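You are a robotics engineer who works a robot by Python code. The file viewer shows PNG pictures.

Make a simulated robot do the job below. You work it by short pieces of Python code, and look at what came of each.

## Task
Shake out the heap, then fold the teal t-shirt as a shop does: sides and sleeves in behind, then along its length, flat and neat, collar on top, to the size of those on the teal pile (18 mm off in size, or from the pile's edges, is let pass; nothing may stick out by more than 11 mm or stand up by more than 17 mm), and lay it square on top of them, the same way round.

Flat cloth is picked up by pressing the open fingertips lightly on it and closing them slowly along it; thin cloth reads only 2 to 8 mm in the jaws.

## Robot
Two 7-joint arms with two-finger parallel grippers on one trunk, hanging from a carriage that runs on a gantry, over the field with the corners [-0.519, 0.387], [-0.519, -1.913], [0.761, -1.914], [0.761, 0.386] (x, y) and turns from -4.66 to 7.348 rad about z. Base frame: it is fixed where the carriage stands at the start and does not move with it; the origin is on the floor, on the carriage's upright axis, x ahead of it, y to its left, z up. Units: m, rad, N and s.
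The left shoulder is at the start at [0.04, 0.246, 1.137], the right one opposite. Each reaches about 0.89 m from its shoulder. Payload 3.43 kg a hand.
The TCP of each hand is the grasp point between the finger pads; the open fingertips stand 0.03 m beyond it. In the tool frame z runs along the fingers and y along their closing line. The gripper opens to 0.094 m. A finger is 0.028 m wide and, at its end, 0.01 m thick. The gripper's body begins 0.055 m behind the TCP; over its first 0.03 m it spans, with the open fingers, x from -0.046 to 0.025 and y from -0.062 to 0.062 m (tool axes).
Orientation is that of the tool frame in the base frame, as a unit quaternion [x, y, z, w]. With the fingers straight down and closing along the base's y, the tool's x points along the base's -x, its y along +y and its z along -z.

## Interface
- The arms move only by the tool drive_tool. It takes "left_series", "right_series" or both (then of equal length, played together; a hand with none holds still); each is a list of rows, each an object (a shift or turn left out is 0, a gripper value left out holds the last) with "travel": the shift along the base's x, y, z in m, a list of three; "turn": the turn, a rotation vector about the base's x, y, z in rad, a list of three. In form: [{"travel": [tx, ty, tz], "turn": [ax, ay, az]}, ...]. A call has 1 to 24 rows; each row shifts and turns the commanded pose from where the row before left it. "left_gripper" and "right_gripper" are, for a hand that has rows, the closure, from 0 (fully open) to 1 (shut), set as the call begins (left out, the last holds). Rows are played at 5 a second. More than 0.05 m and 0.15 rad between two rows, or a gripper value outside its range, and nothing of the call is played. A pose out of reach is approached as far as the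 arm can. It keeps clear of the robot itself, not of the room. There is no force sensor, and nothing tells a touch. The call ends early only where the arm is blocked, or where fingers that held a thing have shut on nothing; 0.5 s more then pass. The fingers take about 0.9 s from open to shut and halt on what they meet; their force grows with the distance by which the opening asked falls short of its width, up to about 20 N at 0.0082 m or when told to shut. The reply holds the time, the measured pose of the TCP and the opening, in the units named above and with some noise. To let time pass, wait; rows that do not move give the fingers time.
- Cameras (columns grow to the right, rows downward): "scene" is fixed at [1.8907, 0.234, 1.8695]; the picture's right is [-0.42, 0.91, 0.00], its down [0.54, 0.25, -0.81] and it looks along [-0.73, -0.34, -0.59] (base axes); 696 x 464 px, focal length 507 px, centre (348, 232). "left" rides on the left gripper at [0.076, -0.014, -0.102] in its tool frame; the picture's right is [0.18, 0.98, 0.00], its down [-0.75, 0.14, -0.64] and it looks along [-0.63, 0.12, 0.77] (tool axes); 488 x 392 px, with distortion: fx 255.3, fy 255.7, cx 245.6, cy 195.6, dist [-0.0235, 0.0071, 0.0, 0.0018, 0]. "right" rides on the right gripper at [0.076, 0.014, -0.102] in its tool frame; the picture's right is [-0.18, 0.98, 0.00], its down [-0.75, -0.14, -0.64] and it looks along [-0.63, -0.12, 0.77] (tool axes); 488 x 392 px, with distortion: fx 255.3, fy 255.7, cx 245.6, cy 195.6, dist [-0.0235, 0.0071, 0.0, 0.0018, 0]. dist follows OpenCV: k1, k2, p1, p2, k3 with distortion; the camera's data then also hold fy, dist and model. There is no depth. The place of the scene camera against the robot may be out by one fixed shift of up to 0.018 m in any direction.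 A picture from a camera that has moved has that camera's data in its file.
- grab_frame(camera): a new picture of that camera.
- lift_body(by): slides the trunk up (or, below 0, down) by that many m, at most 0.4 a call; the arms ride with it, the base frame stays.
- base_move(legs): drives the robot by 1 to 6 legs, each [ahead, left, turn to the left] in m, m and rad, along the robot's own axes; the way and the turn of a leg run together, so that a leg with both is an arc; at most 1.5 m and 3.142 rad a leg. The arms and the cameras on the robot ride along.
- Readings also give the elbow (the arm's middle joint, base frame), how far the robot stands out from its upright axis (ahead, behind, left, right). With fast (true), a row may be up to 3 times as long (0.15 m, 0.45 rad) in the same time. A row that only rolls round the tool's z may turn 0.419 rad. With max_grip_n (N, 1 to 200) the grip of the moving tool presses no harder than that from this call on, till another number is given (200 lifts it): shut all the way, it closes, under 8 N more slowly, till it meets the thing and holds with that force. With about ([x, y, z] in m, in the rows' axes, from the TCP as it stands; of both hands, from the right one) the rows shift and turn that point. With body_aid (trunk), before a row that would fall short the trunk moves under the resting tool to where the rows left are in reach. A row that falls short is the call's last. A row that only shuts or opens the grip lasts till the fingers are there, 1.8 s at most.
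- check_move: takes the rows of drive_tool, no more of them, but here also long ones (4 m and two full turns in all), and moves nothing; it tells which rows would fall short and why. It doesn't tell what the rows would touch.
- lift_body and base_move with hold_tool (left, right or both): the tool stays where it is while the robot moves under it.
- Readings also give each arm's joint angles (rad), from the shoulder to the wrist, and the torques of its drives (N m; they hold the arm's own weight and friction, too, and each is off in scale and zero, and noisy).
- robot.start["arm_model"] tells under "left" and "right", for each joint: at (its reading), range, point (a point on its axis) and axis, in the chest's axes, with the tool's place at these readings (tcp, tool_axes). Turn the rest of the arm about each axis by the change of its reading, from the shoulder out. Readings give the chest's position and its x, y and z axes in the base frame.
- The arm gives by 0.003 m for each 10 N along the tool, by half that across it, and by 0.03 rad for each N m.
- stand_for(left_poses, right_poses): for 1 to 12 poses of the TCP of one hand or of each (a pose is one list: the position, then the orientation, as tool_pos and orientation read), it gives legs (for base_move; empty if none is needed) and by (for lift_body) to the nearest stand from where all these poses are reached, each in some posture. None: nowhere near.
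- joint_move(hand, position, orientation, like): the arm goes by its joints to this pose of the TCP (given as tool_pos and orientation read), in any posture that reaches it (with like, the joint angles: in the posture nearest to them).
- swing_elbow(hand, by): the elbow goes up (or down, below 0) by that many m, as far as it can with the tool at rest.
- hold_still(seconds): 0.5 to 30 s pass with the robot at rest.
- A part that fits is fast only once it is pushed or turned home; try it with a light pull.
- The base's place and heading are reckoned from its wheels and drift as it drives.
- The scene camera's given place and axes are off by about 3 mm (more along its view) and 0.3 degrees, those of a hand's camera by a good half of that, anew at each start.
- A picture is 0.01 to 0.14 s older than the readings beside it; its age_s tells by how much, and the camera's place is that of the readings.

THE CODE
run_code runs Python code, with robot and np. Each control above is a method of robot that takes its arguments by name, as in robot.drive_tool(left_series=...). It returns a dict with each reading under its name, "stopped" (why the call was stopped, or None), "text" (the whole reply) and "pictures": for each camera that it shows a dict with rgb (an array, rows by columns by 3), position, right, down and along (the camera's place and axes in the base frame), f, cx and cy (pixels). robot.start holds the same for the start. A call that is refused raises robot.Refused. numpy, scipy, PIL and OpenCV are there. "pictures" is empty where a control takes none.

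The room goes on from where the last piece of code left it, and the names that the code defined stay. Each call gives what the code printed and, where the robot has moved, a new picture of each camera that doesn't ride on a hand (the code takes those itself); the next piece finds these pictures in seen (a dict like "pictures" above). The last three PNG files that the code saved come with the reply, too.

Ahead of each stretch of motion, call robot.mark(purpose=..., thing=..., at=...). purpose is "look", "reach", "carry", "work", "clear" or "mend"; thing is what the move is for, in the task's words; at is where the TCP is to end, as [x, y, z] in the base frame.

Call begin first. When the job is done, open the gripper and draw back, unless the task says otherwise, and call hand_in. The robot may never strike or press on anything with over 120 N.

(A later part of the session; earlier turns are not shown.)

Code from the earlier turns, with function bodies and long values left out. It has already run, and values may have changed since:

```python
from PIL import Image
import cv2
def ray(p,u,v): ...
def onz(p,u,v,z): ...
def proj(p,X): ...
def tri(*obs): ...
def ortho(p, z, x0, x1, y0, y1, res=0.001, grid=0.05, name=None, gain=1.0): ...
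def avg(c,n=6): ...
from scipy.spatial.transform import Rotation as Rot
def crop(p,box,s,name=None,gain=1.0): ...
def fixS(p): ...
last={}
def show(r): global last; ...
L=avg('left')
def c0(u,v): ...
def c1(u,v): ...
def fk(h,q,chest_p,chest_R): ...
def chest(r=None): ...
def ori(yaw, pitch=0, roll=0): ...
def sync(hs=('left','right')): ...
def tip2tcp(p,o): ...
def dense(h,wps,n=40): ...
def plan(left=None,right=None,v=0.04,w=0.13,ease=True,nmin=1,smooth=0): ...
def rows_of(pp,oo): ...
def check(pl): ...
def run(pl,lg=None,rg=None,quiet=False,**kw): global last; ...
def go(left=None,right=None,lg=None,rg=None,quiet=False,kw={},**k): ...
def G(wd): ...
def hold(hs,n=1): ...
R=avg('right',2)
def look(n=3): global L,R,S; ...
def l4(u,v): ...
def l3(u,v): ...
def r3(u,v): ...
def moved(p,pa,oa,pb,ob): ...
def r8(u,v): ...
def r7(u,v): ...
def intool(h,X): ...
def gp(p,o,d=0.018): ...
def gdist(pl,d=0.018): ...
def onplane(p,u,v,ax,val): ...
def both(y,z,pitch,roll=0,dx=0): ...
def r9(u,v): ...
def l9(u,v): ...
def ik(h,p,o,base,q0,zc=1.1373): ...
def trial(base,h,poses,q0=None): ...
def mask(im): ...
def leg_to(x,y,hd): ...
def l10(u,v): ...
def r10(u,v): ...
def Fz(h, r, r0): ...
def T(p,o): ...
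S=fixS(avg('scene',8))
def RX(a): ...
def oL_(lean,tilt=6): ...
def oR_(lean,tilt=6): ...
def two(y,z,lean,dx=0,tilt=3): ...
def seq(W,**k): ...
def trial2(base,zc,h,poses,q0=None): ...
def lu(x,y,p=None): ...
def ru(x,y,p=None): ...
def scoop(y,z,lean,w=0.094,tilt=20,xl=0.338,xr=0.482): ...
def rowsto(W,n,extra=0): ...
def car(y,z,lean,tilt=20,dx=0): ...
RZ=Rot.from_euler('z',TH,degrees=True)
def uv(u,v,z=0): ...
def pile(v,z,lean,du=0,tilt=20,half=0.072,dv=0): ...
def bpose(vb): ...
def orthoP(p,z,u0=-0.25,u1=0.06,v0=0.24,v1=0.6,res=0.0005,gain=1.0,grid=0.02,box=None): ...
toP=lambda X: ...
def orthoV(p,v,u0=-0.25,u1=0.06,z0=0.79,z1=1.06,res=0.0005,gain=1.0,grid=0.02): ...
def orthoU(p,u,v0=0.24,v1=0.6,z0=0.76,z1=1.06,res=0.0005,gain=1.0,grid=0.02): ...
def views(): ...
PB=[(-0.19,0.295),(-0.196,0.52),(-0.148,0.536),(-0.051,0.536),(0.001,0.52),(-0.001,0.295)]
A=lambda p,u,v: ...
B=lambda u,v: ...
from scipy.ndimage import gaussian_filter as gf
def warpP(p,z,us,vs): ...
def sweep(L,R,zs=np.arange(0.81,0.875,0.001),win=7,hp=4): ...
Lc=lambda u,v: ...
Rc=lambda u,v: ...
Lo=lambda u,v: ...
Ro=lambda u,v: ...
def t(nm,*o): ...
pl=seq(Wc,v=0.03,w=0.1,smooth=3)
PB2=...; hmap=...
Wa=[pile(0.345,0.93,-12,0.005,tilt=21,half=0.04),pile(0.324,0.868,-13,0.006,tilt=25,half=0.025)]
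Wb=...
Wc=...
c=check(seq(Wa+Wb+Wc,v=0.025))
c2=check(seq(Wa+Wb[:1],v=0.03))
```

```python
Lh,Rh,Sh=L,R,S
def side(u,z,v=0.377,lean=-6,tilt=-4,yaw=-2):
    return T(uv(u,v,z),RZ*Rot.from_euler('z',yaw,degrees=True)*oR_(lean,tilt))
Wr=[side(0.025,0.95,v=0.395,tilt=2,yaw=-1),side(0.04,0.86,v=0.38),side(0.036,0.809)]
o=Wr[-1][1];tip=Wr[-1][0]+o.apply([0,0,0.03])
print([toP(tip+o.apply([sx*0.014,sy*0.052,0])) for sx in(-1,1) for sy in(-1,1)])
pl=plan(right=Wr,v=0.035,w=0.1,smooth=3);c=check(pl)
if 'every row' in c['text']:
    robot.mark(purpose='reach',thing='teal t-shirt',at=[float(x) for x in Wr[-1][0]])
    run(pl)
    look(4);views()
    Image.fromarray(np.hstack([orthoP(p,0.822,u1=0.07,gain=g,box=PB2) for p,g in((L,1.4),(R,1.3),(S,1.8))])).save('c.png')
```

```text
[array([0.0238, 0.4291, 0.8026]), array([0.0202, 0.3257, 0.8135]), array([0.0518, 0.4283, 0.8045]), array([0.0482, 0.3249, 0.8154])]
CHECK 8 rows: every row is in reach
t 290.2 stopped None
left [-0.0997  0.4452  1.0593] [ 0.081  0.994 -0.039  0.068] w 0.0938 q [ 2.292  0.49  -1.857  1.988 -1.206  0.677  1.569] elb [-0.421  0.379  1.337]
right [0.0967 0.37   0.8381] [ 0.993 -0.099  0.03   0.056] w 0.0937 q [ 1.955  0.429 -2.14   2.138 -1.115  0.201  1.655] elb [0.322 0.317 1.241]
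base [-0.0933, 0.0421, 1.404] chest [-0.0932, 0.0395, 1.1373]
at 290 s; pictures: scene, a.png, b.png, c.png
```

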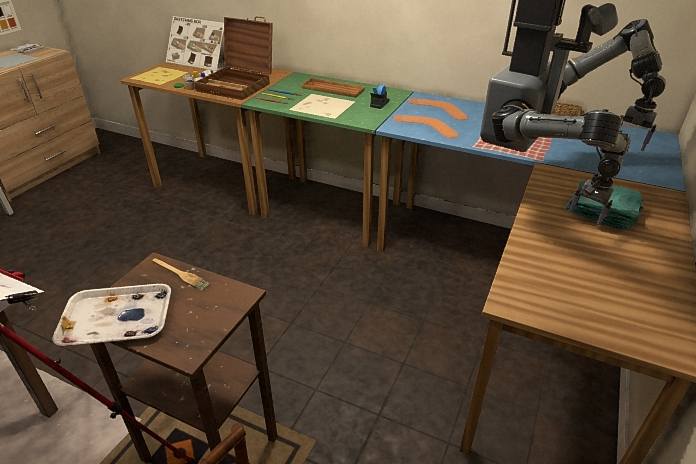

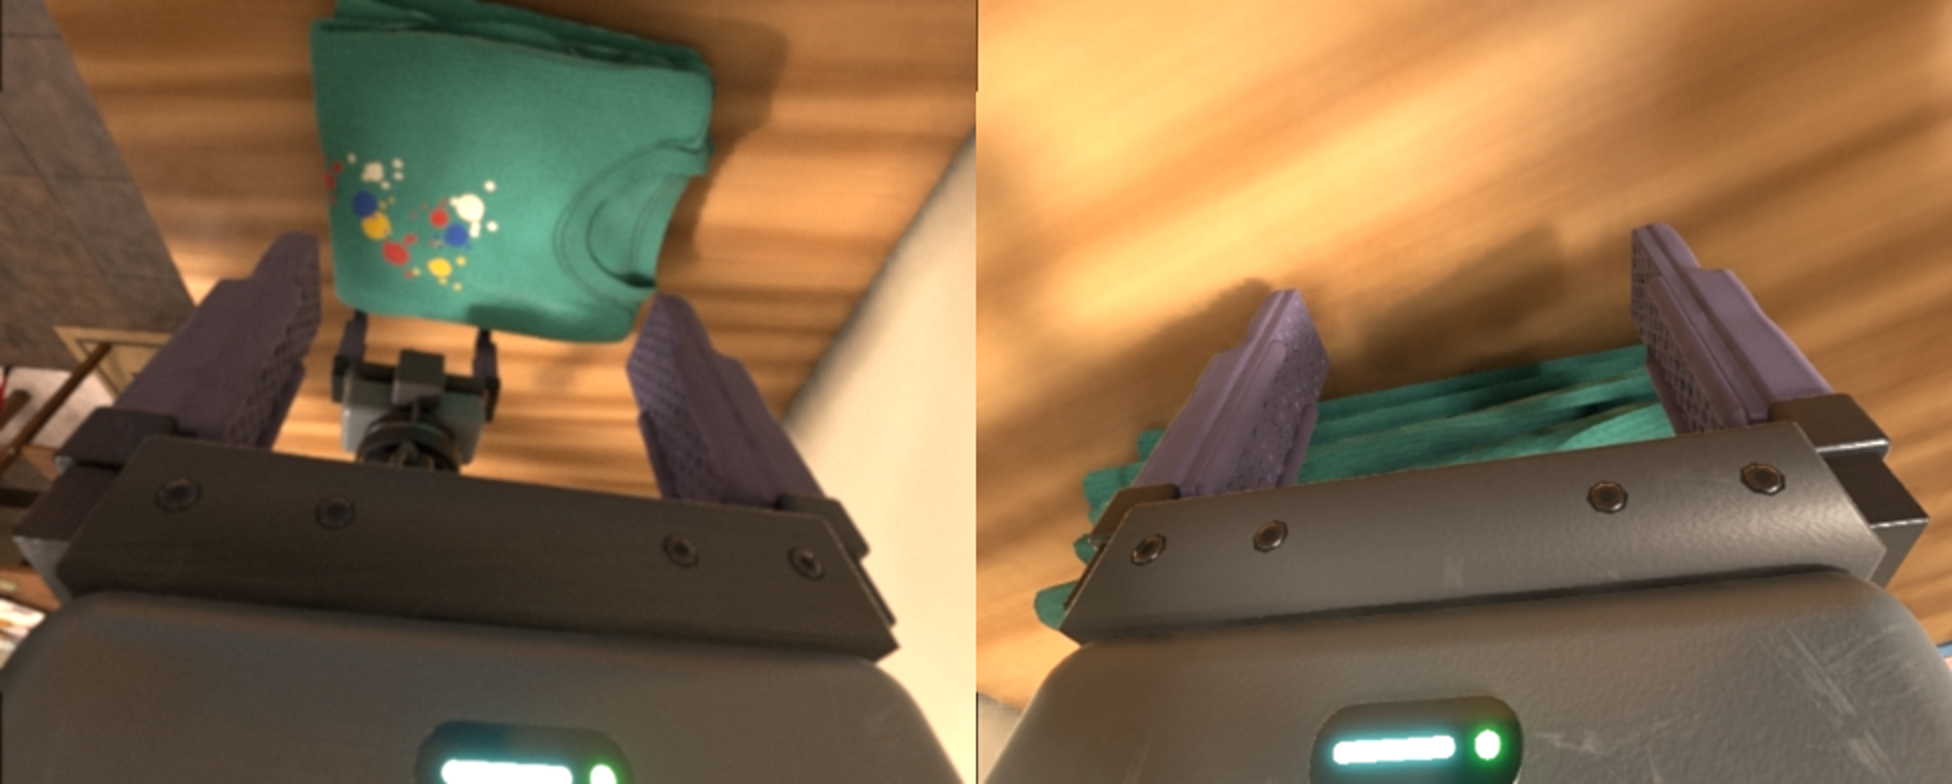

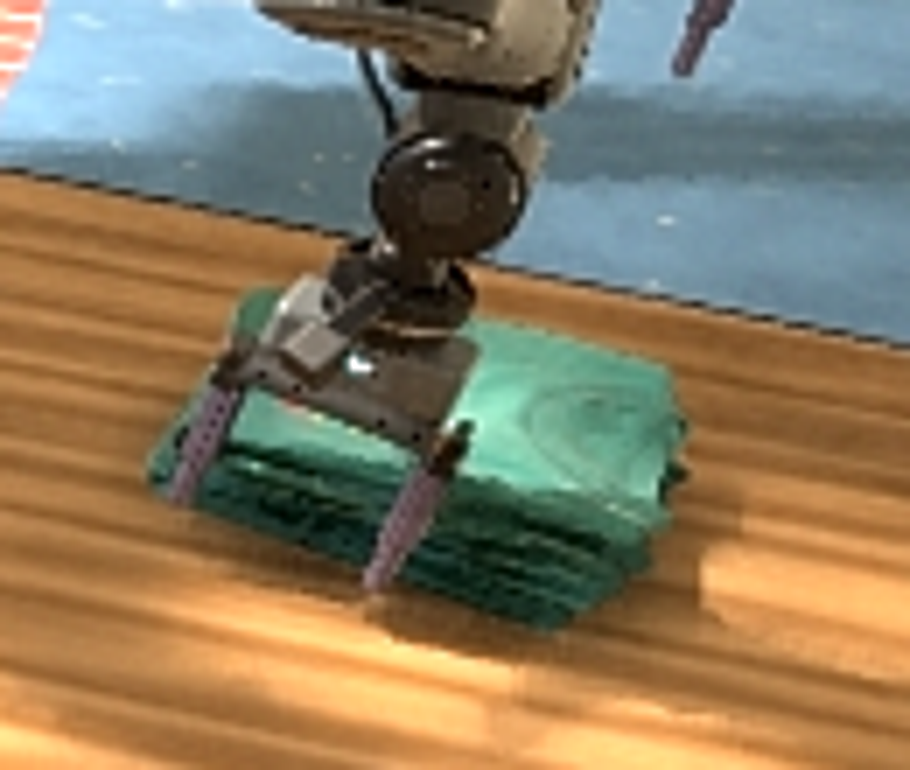

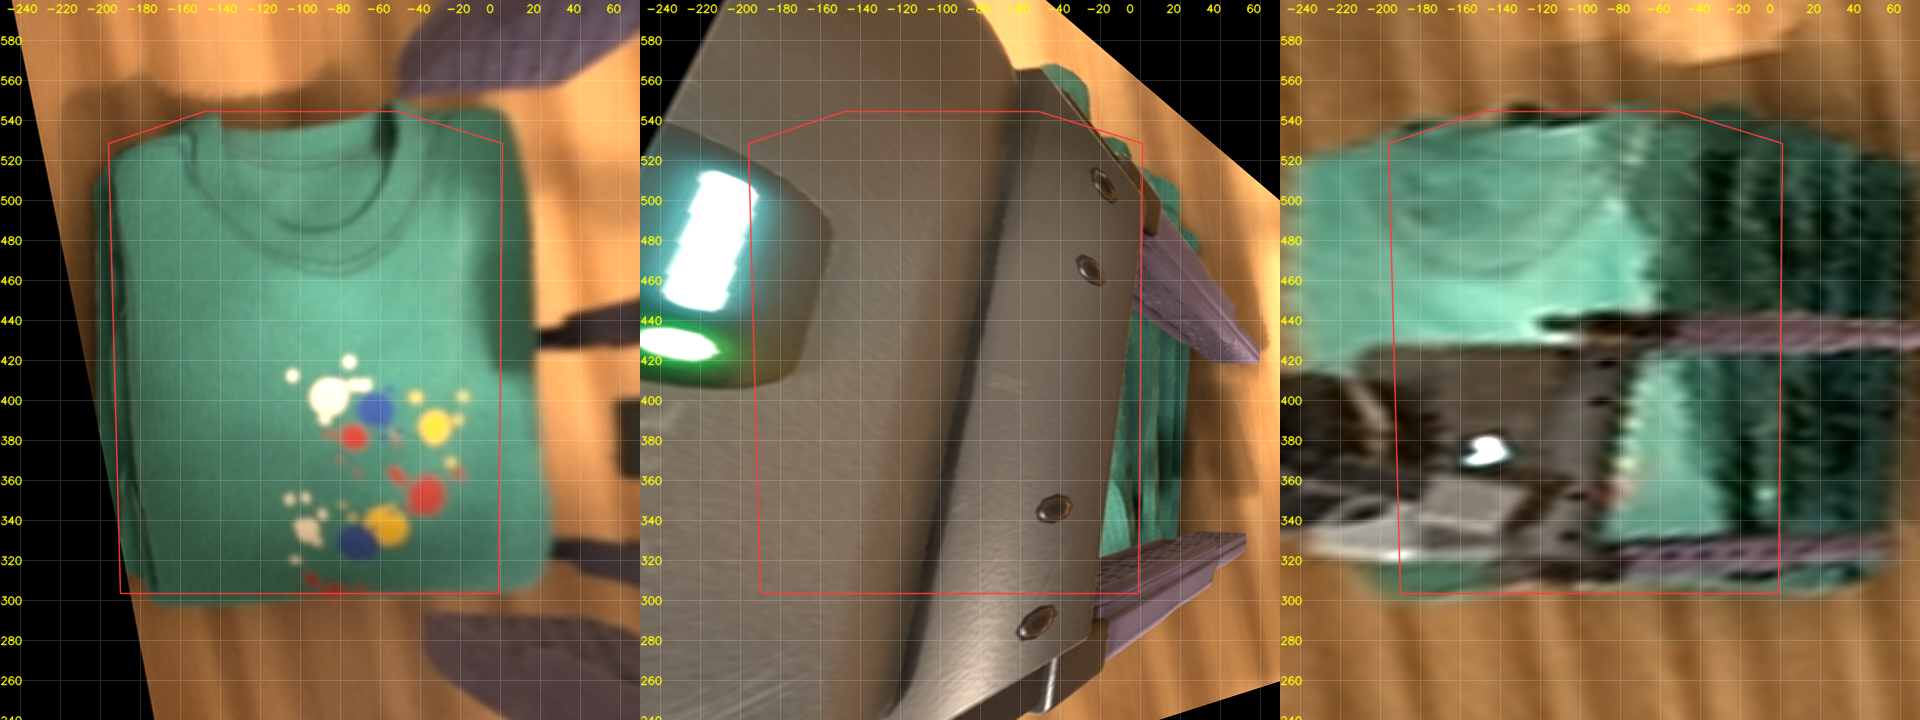

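```python
W=side(0.0145,0.809)
robot.mark(purpose='work',thing='teal t-shirt',at=[float(x) for x in W[0]])
run(plan(right=[W],v=0.004))
look(4);views()
Image.fromarray(np.hstack([orthoP(Lh,0.84,gain=1.4,box=PB2),orthoP(L,0.84,gain=1.4,box=PB2),orthoP(S,0.79,gain=1.8,box=PB2)])).save('c.png')
```

```text
t 291.9 stopped None
left [-0.0995  0.4453  1.0593] [ 0.081  0.994 -0.039  0.068] w 0.0938 q [ 2.292  0.49  -1.857  1.988 -1.206  0.677  1.569] elb [-0.421  0.379  1.337]
right [0.076  0.3739 0.8387] [ 0.993 -0.1    0.03   0.056] w 0.0937 q [ 1.948  0.368 -2.122  2.11  -1.107  0.216  1.696] elb [0.303 0.327 1.242]
base [-0.0933, 0.0421, 1.404] chest [-0.093, 0.0396, 1.1373]
at 293 s; pictures: scene, a.png, b.png, c.png
```

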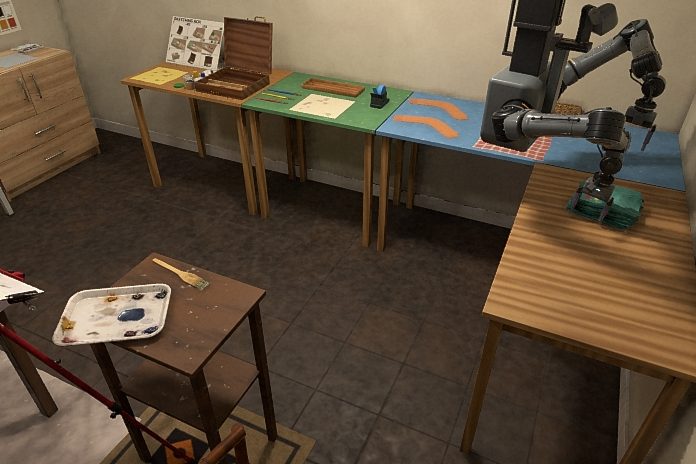

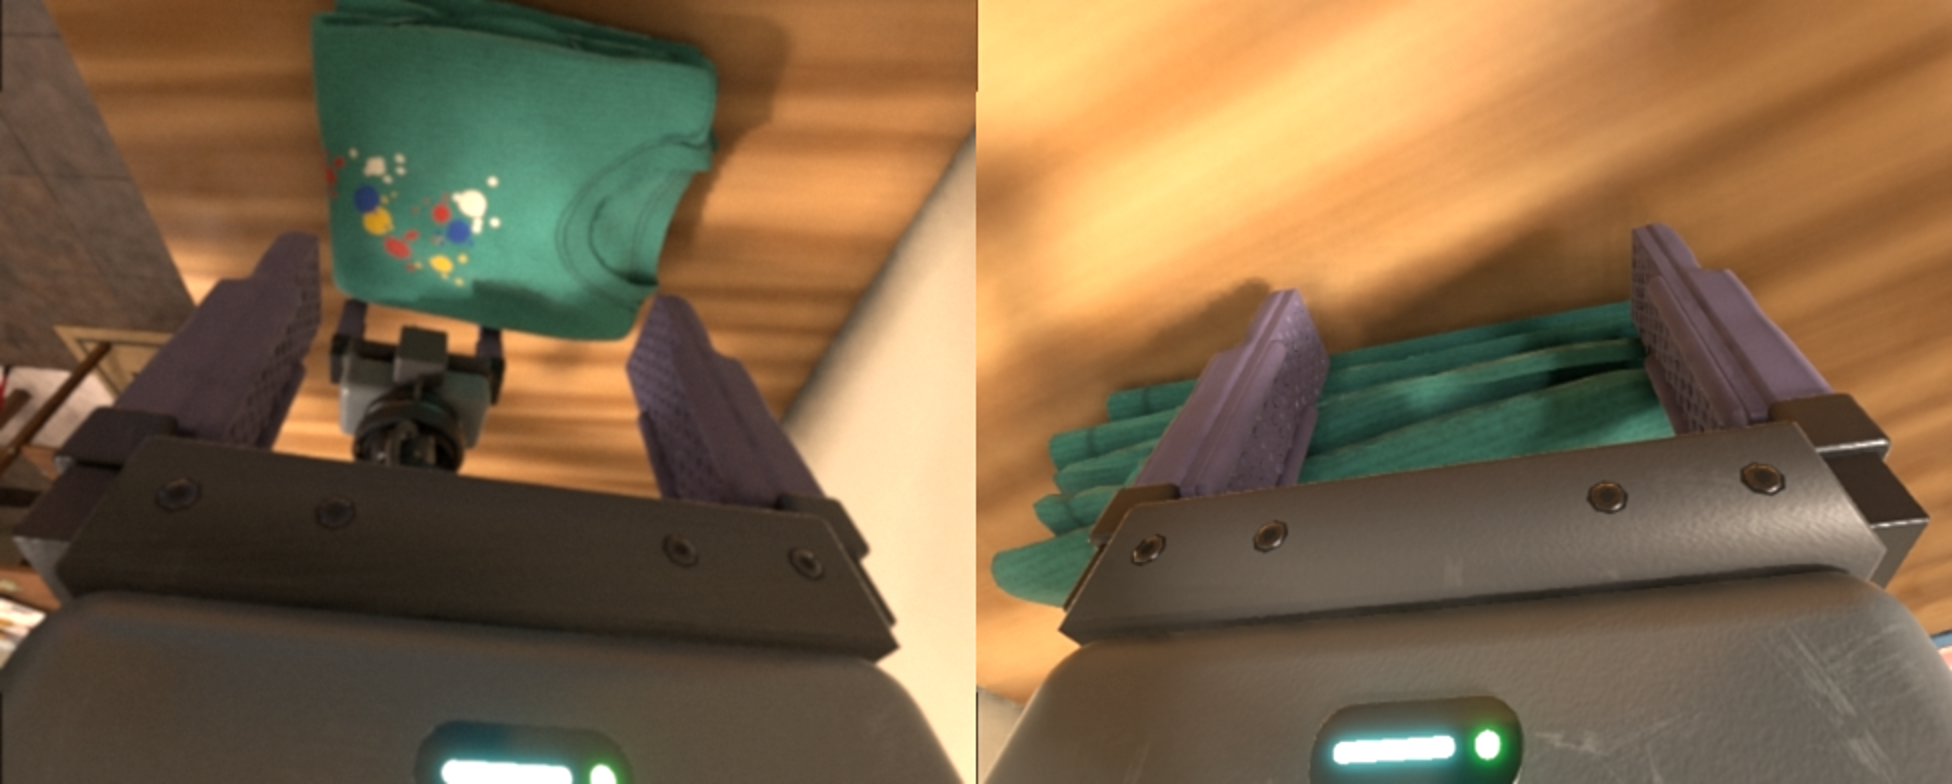

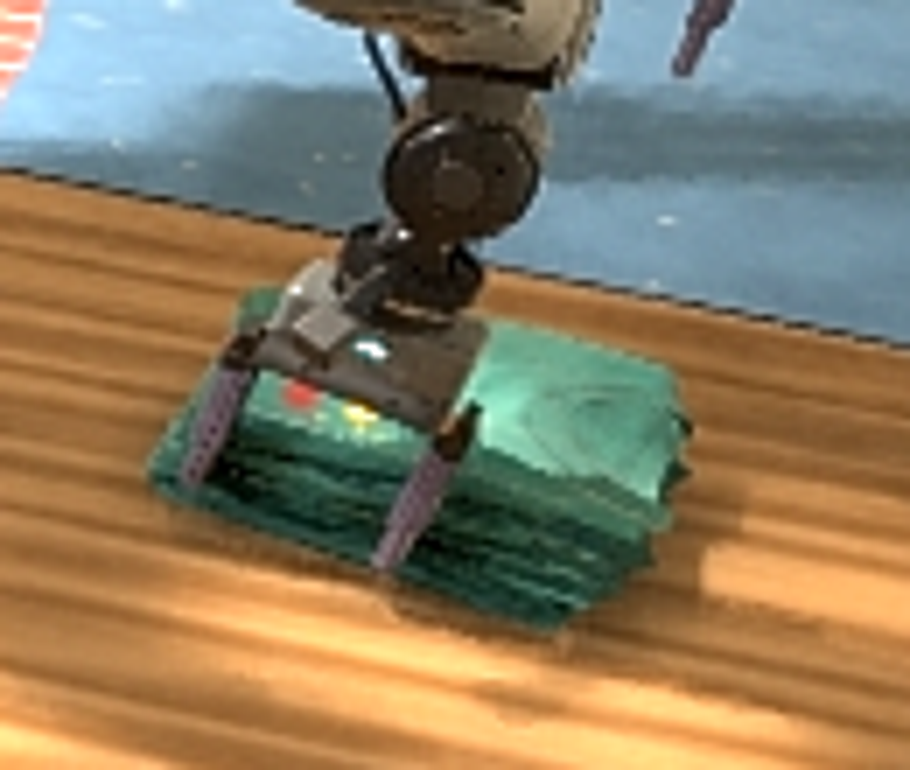

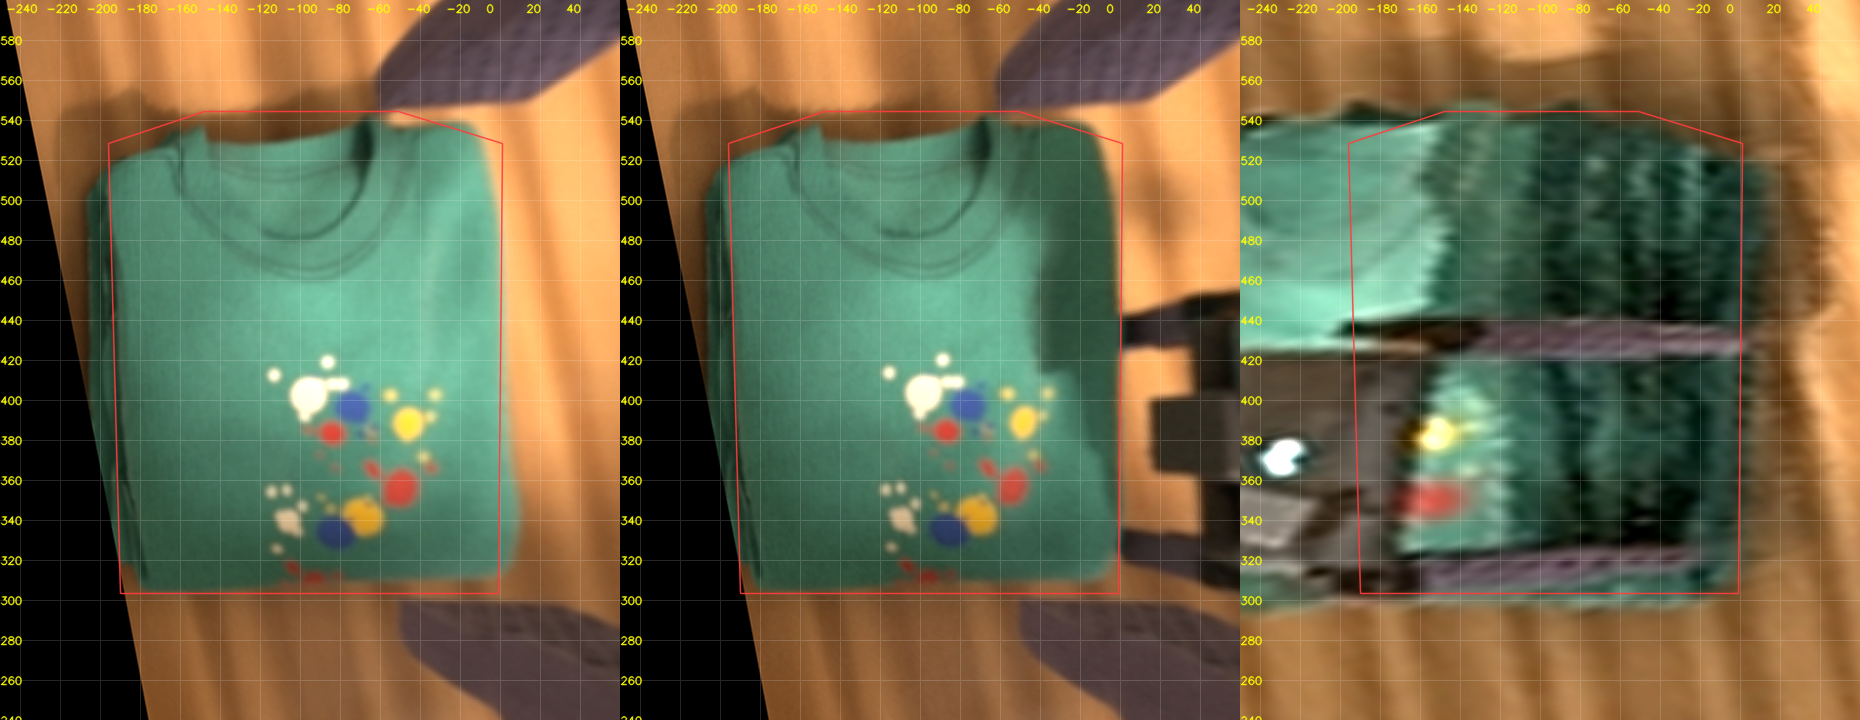

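```python
Wr=[side(0.032,0.812),side(0.04,0.87,v=0.382),side(0.015,0.96,v=0.40,tilt=3,yaw=-1),pile(0.42,1.03,-4,0,tilt=8,half=0.072)[1]]
pl=plan(right=Wr,v=0.03,w=0.1,smooth=2);c=check(pl)
if 'every row' in c['text']:
    robot.mark(purpose='clear',thing='teal t-shirt',at=[float(x) for x in Wr[-1][0]])
    run(pl)
    look(8)
    Image.fromarray(np.hstack([crop(L,(135,0,375,190),4,'a.png',1.4) or np.array(Image.open('a.png')),crop(R,(105,0,345,190),4,'a.png',1.2) or np.array(Image.open('a.png'))])).save('a.png') if False else views()
    Image.fromarray(np.hstack([orthoP(p,0.84,gain=g,box=PB2) for p,g in((L,1.4),(R,1.3),(S,1.8))])).save('c.png')
    hmap(L,R)
```

```text
CHECK 10 rows: every row is in reach
t 295.2 stopped None
left [-0.0996  0.4452  1.0596] [ 0.081  0.994 -0.039  0.068] w 0.0938 q [ 2.292  0.49  -1.857  1.988 -1.206  0.677  1.569] elb [-0.421  0.379  1.338]
right [0.051  0.42   1.0595] [ 0.993 -0.085 -0.073  0.028] w 0.0937 q [ 2.302  0.503 -1.873  1.995 -1.201  0.682  1.562] elb [0.331 0.25  1.339]
base [-0.0933, 0.0421, 1.404] chest [-0.0931, 0.0395, 1.1376]
      -200 -185 -170 -155 -140 -125 -110  -95  -80  -65  -50  -35  -20   -5   10
 550     .    .    .    .    .  813  810  813  817    .    .    .    .    .    .
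 540     .    .    .    .  827  819  817  819  820    .    .    .    .    .  826
 530   857    .    .    .  827  823  820  820  822    .    .    .    .    .  855
 520     .  843    .    .    .  830  825  825  822  836  817    .    .  855    .
 510     .  843  842    .    .    .  827  827    .  820  839    .    .    .    .
 500   843  843  841  842  822    .    .    .    .  821  841  843    .    .    .
 490   843  843  843  842  821  843  843    .    .  843  843  844    .    .    .
 480   844  844  844  843  844  843  843  850    .  844  844    .    .    .    .
 470   844  844    .    .  844  844  844  846  845  846    .    .    .    .  854
 460   845  844  846  846  847  846  845  846  846  847    .    .    .    .  853
 450   821  844  847  848  847  846  844  843  845  847    .    .    .    .    .
 440   822  843    .  849    .    .    .  839  838    .    .    .    .  835    .
 430   822  842    .  848    .  836  837  837  838    .    .    .    .    .    .
 420   823  842  848    .    .  837  836  837  838    .    .  842    .    .    .
 410   824  840    .    .    .  837  836  836  838  843  862  842    .    .  825
 400   824  839    .    .    .  836  835  836  837  843  844  841    .    .  853
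 390   825  839    .    .    .    .  835  836  837  843  844  842    .    .  829
 380   825  838    .    .  845    .  835  836    .  843  843  840    .    .  832
 370   826    .    .  846  845  844  842    .    .    .    .  839    .    .  834
 360   857    .    .  845  845  844  842  840  842  844    .    .    .  838  837
 350   857    .    .    .  844  844  842  840  841  843    .    .    .  840  840
 340   856  854    .    .    .  841  840  840  841  843  844    .    .  842  842
 330   856  854    .    .    .  840  840  840  841  844    .  840    .  843  843
 320     .    .    .    .    .  840  840  872  841  871    .    .    .  842    .
 310     .    .    .    .    .    .  840  868  869    .    .    .    .    .    .
 300     .    .    .    .    .    .    .    .  845    .    .    .    .    .    .
at 295 s; pictures: scene, a.png, b.png, c.png
```

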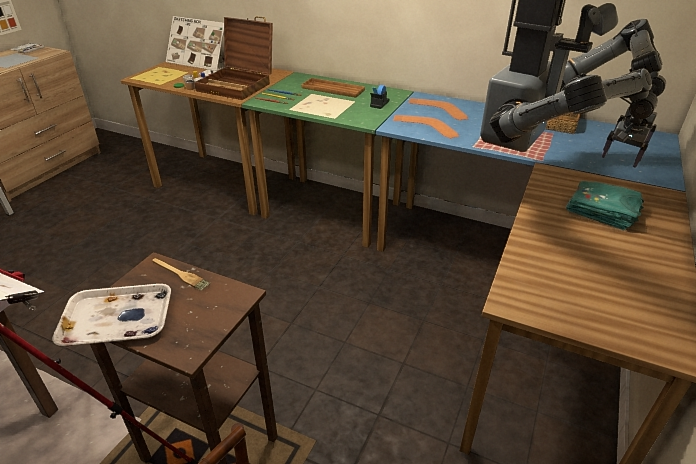

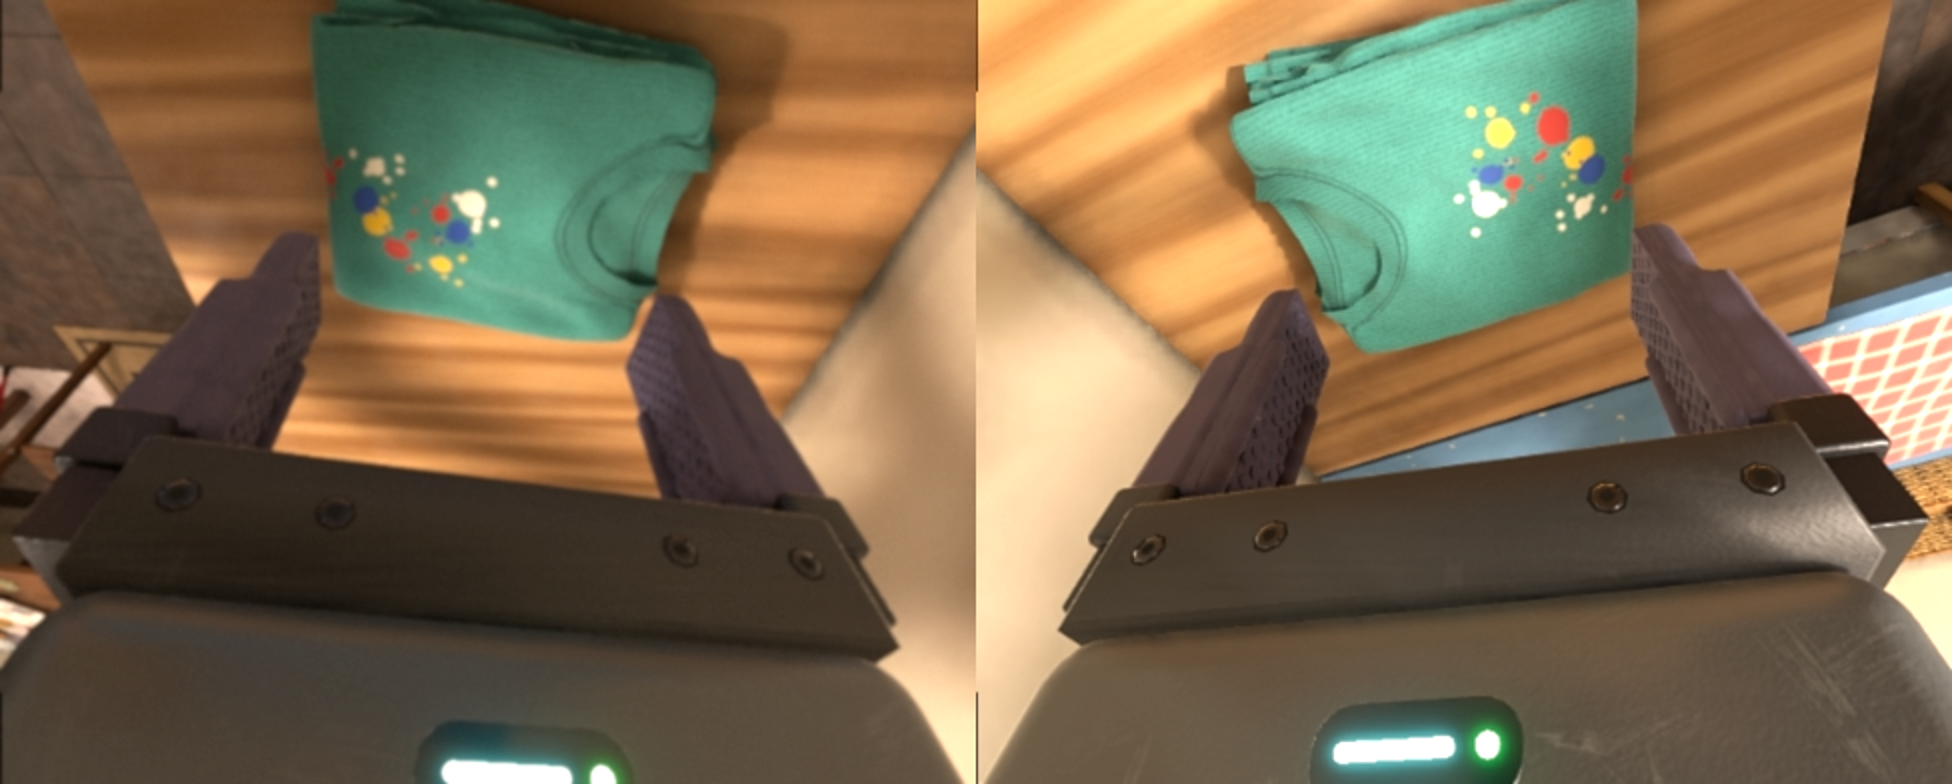

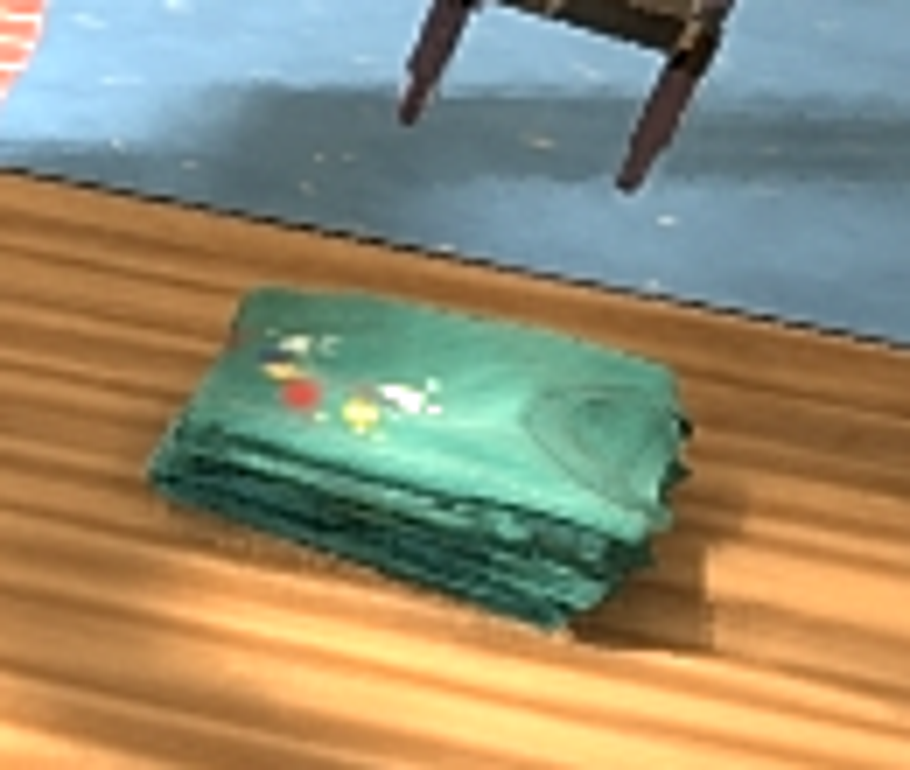

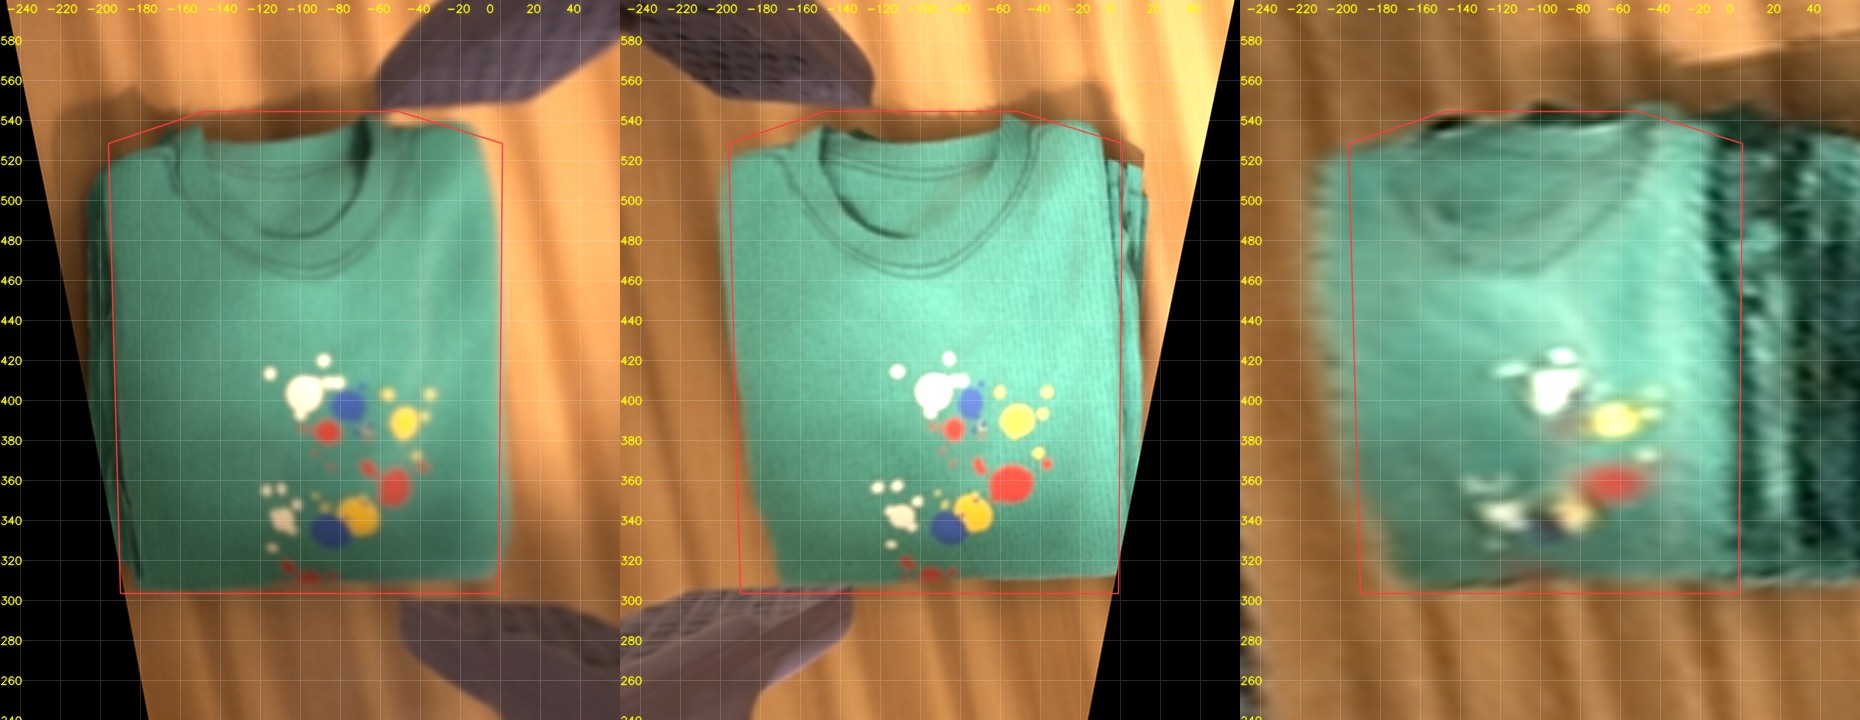

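```python
look(8)
def mask(p,z):
    us=np.arange(-0.23,0.04,0.0005);vs=np.arange(0.575,0.28,-0.0005);im=warpP(p,z,us,vs)
    m=((im[...,1]>im[...,0]*1.15)).astype(np.uint8);m=cv2.morphologyEx(m,cv2.MORPH_CLOSE,np.ones((45,45),np.uint8));return us,vs,m
for z in(0.825,0.84):
    us_,vs_,mL=mask(L,z);_,_,mR=mask(R,z);m=mL&mR
    ii,jj=np.nonzero(m);print('z',z,'u',us_[jj.min()].round(4),us_[jj.max()].round(4),'v',vs_[ii.max()].round(4),vs_[ii.min()].round(4))
    for v in(0.33,0.37,0.41,0.45,0.49,0.51):
        j=np.nonzero(m[np.argmin(abs(vs_-v))])[0];print('   v',v,us_[j.min()].round(4),us_[j.max()].round(4))
s0=robot.start['pictures']['scene']['rgb'].astype(float);s1=S['rgb'].astype(float)
d=np.abs(gf(s0,(1,1,0))-gf(s1*s0.mean()/s1.mean(),(1,1,0))).max(2)
Image.fromarray(np.vstack([np.hstack([s0,s1]).clip(0,255).astype(np.uint8),np.hstack([np.repeat((d*5).clip(0,255)[...,None],3,2),s0*0]).astype(np.uint8)])).save('c.png')
crop(L,(135,0,375,190),5,'a.png',1.4);crop(R,(105,0,345,190),5,'b.png',1.2)
```

```text
z 0.825 u -0.212 0.012 v 0.303 0.5465
   v 0.33 -0.1865 -0.001
   v 0.37 -0.197 0.007
   v 0.41 -0.203 0.011
   v 0.45 -0.209 0.011
   v 0.49 -0.2115 0.009
   v 0.51 -0.2015 0.006
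z 0.84 u -0.199 0.002 v 0.3085 0.537
   v 0.33 -0.173 0.0005
   v 0.37 -0.1845 0.0
   v 0.41 -0.19 -0.0015
   v 0.45 -0.196 -0.0015
   v 0.49 -0.1985 -0.0035
   v 0.51 -0.197 -0.007
at 295 s; pictures: c.png, a.png, b.png
```

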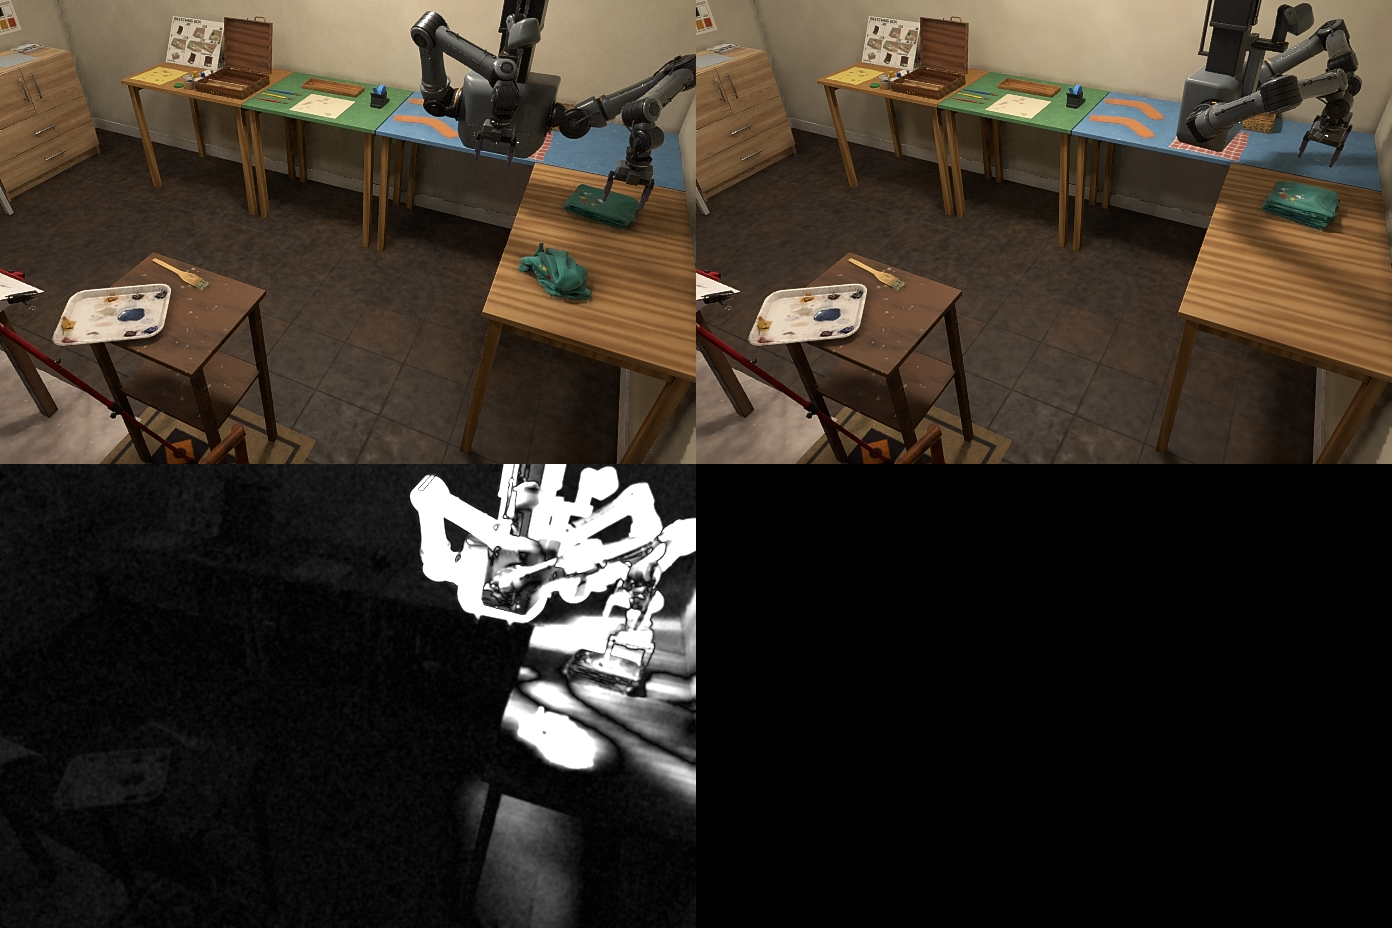

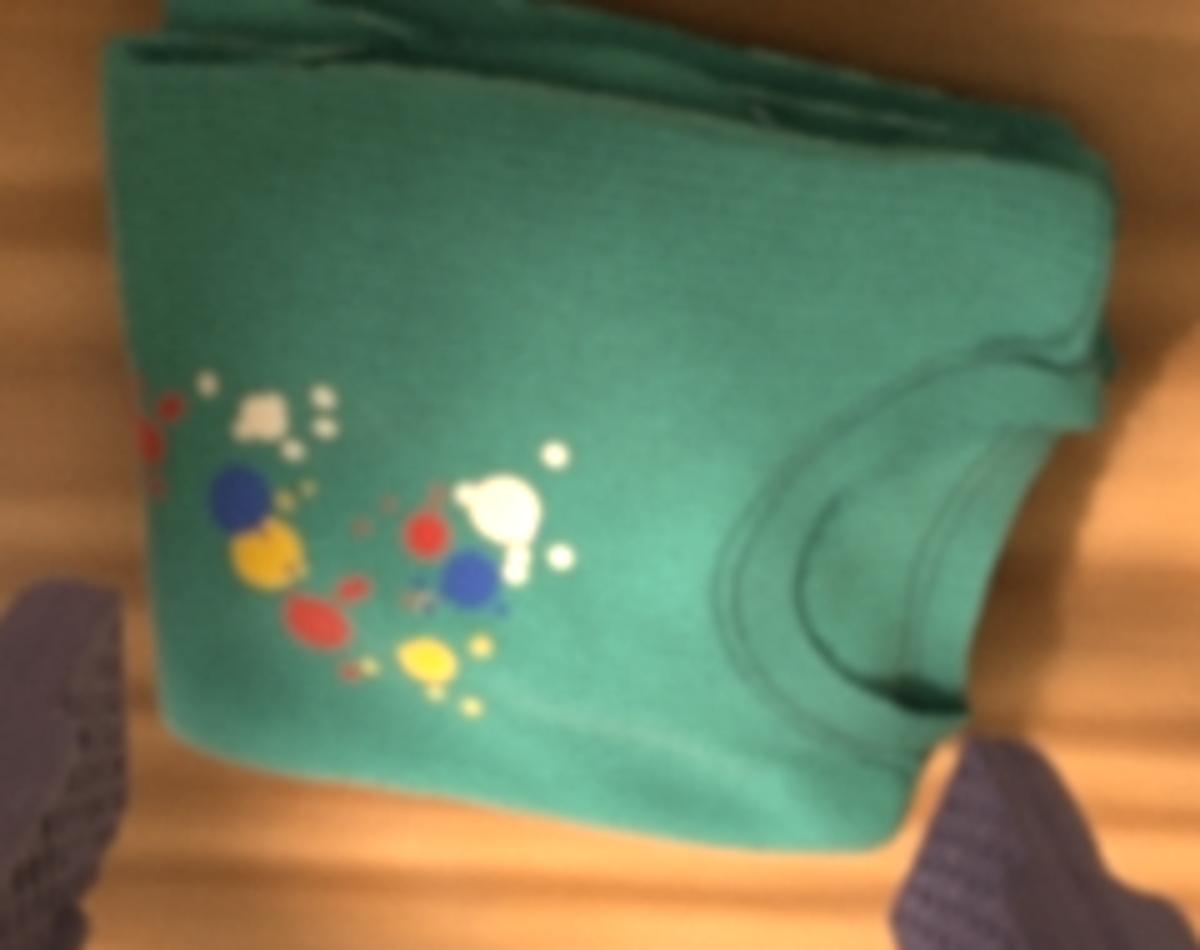

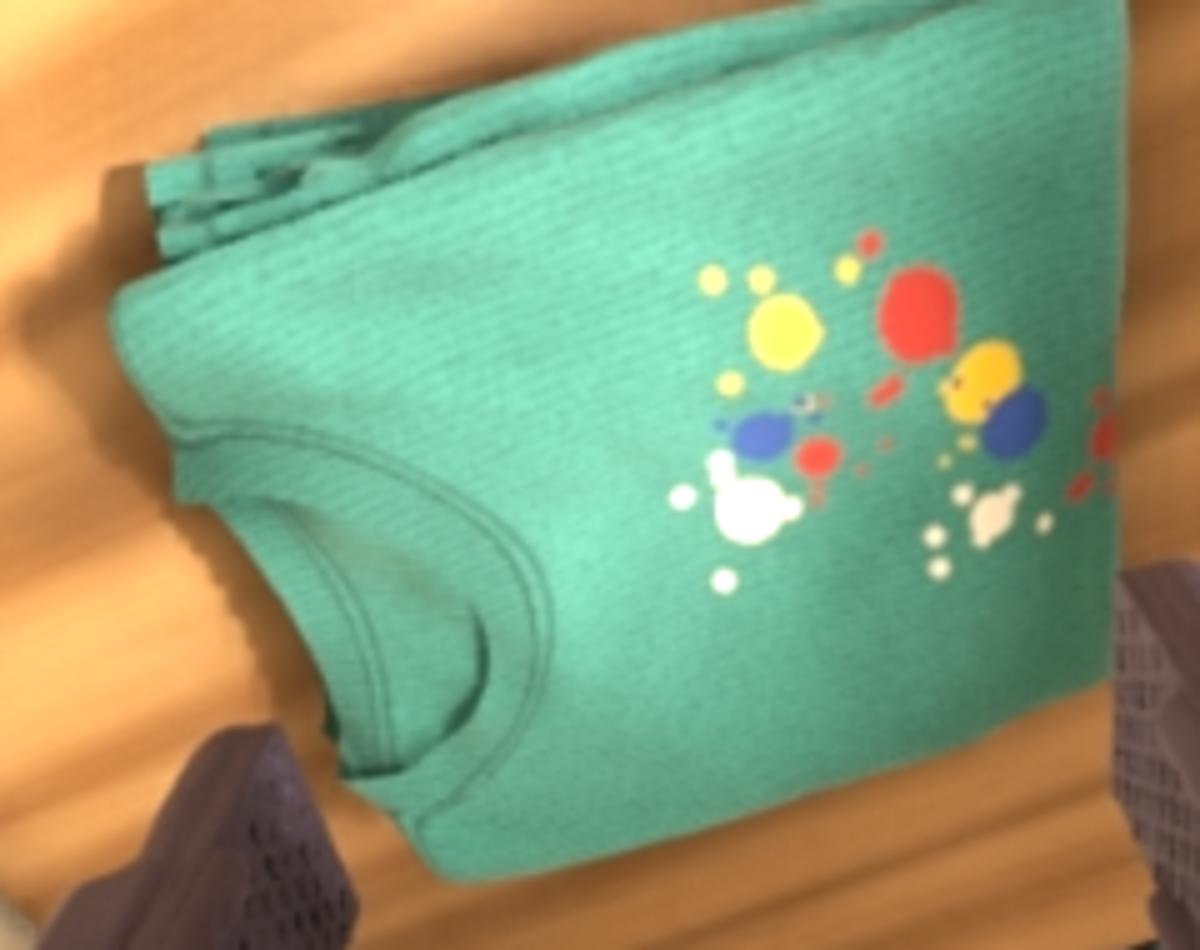

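Request:
hand_in()

```text
Handed in.
```

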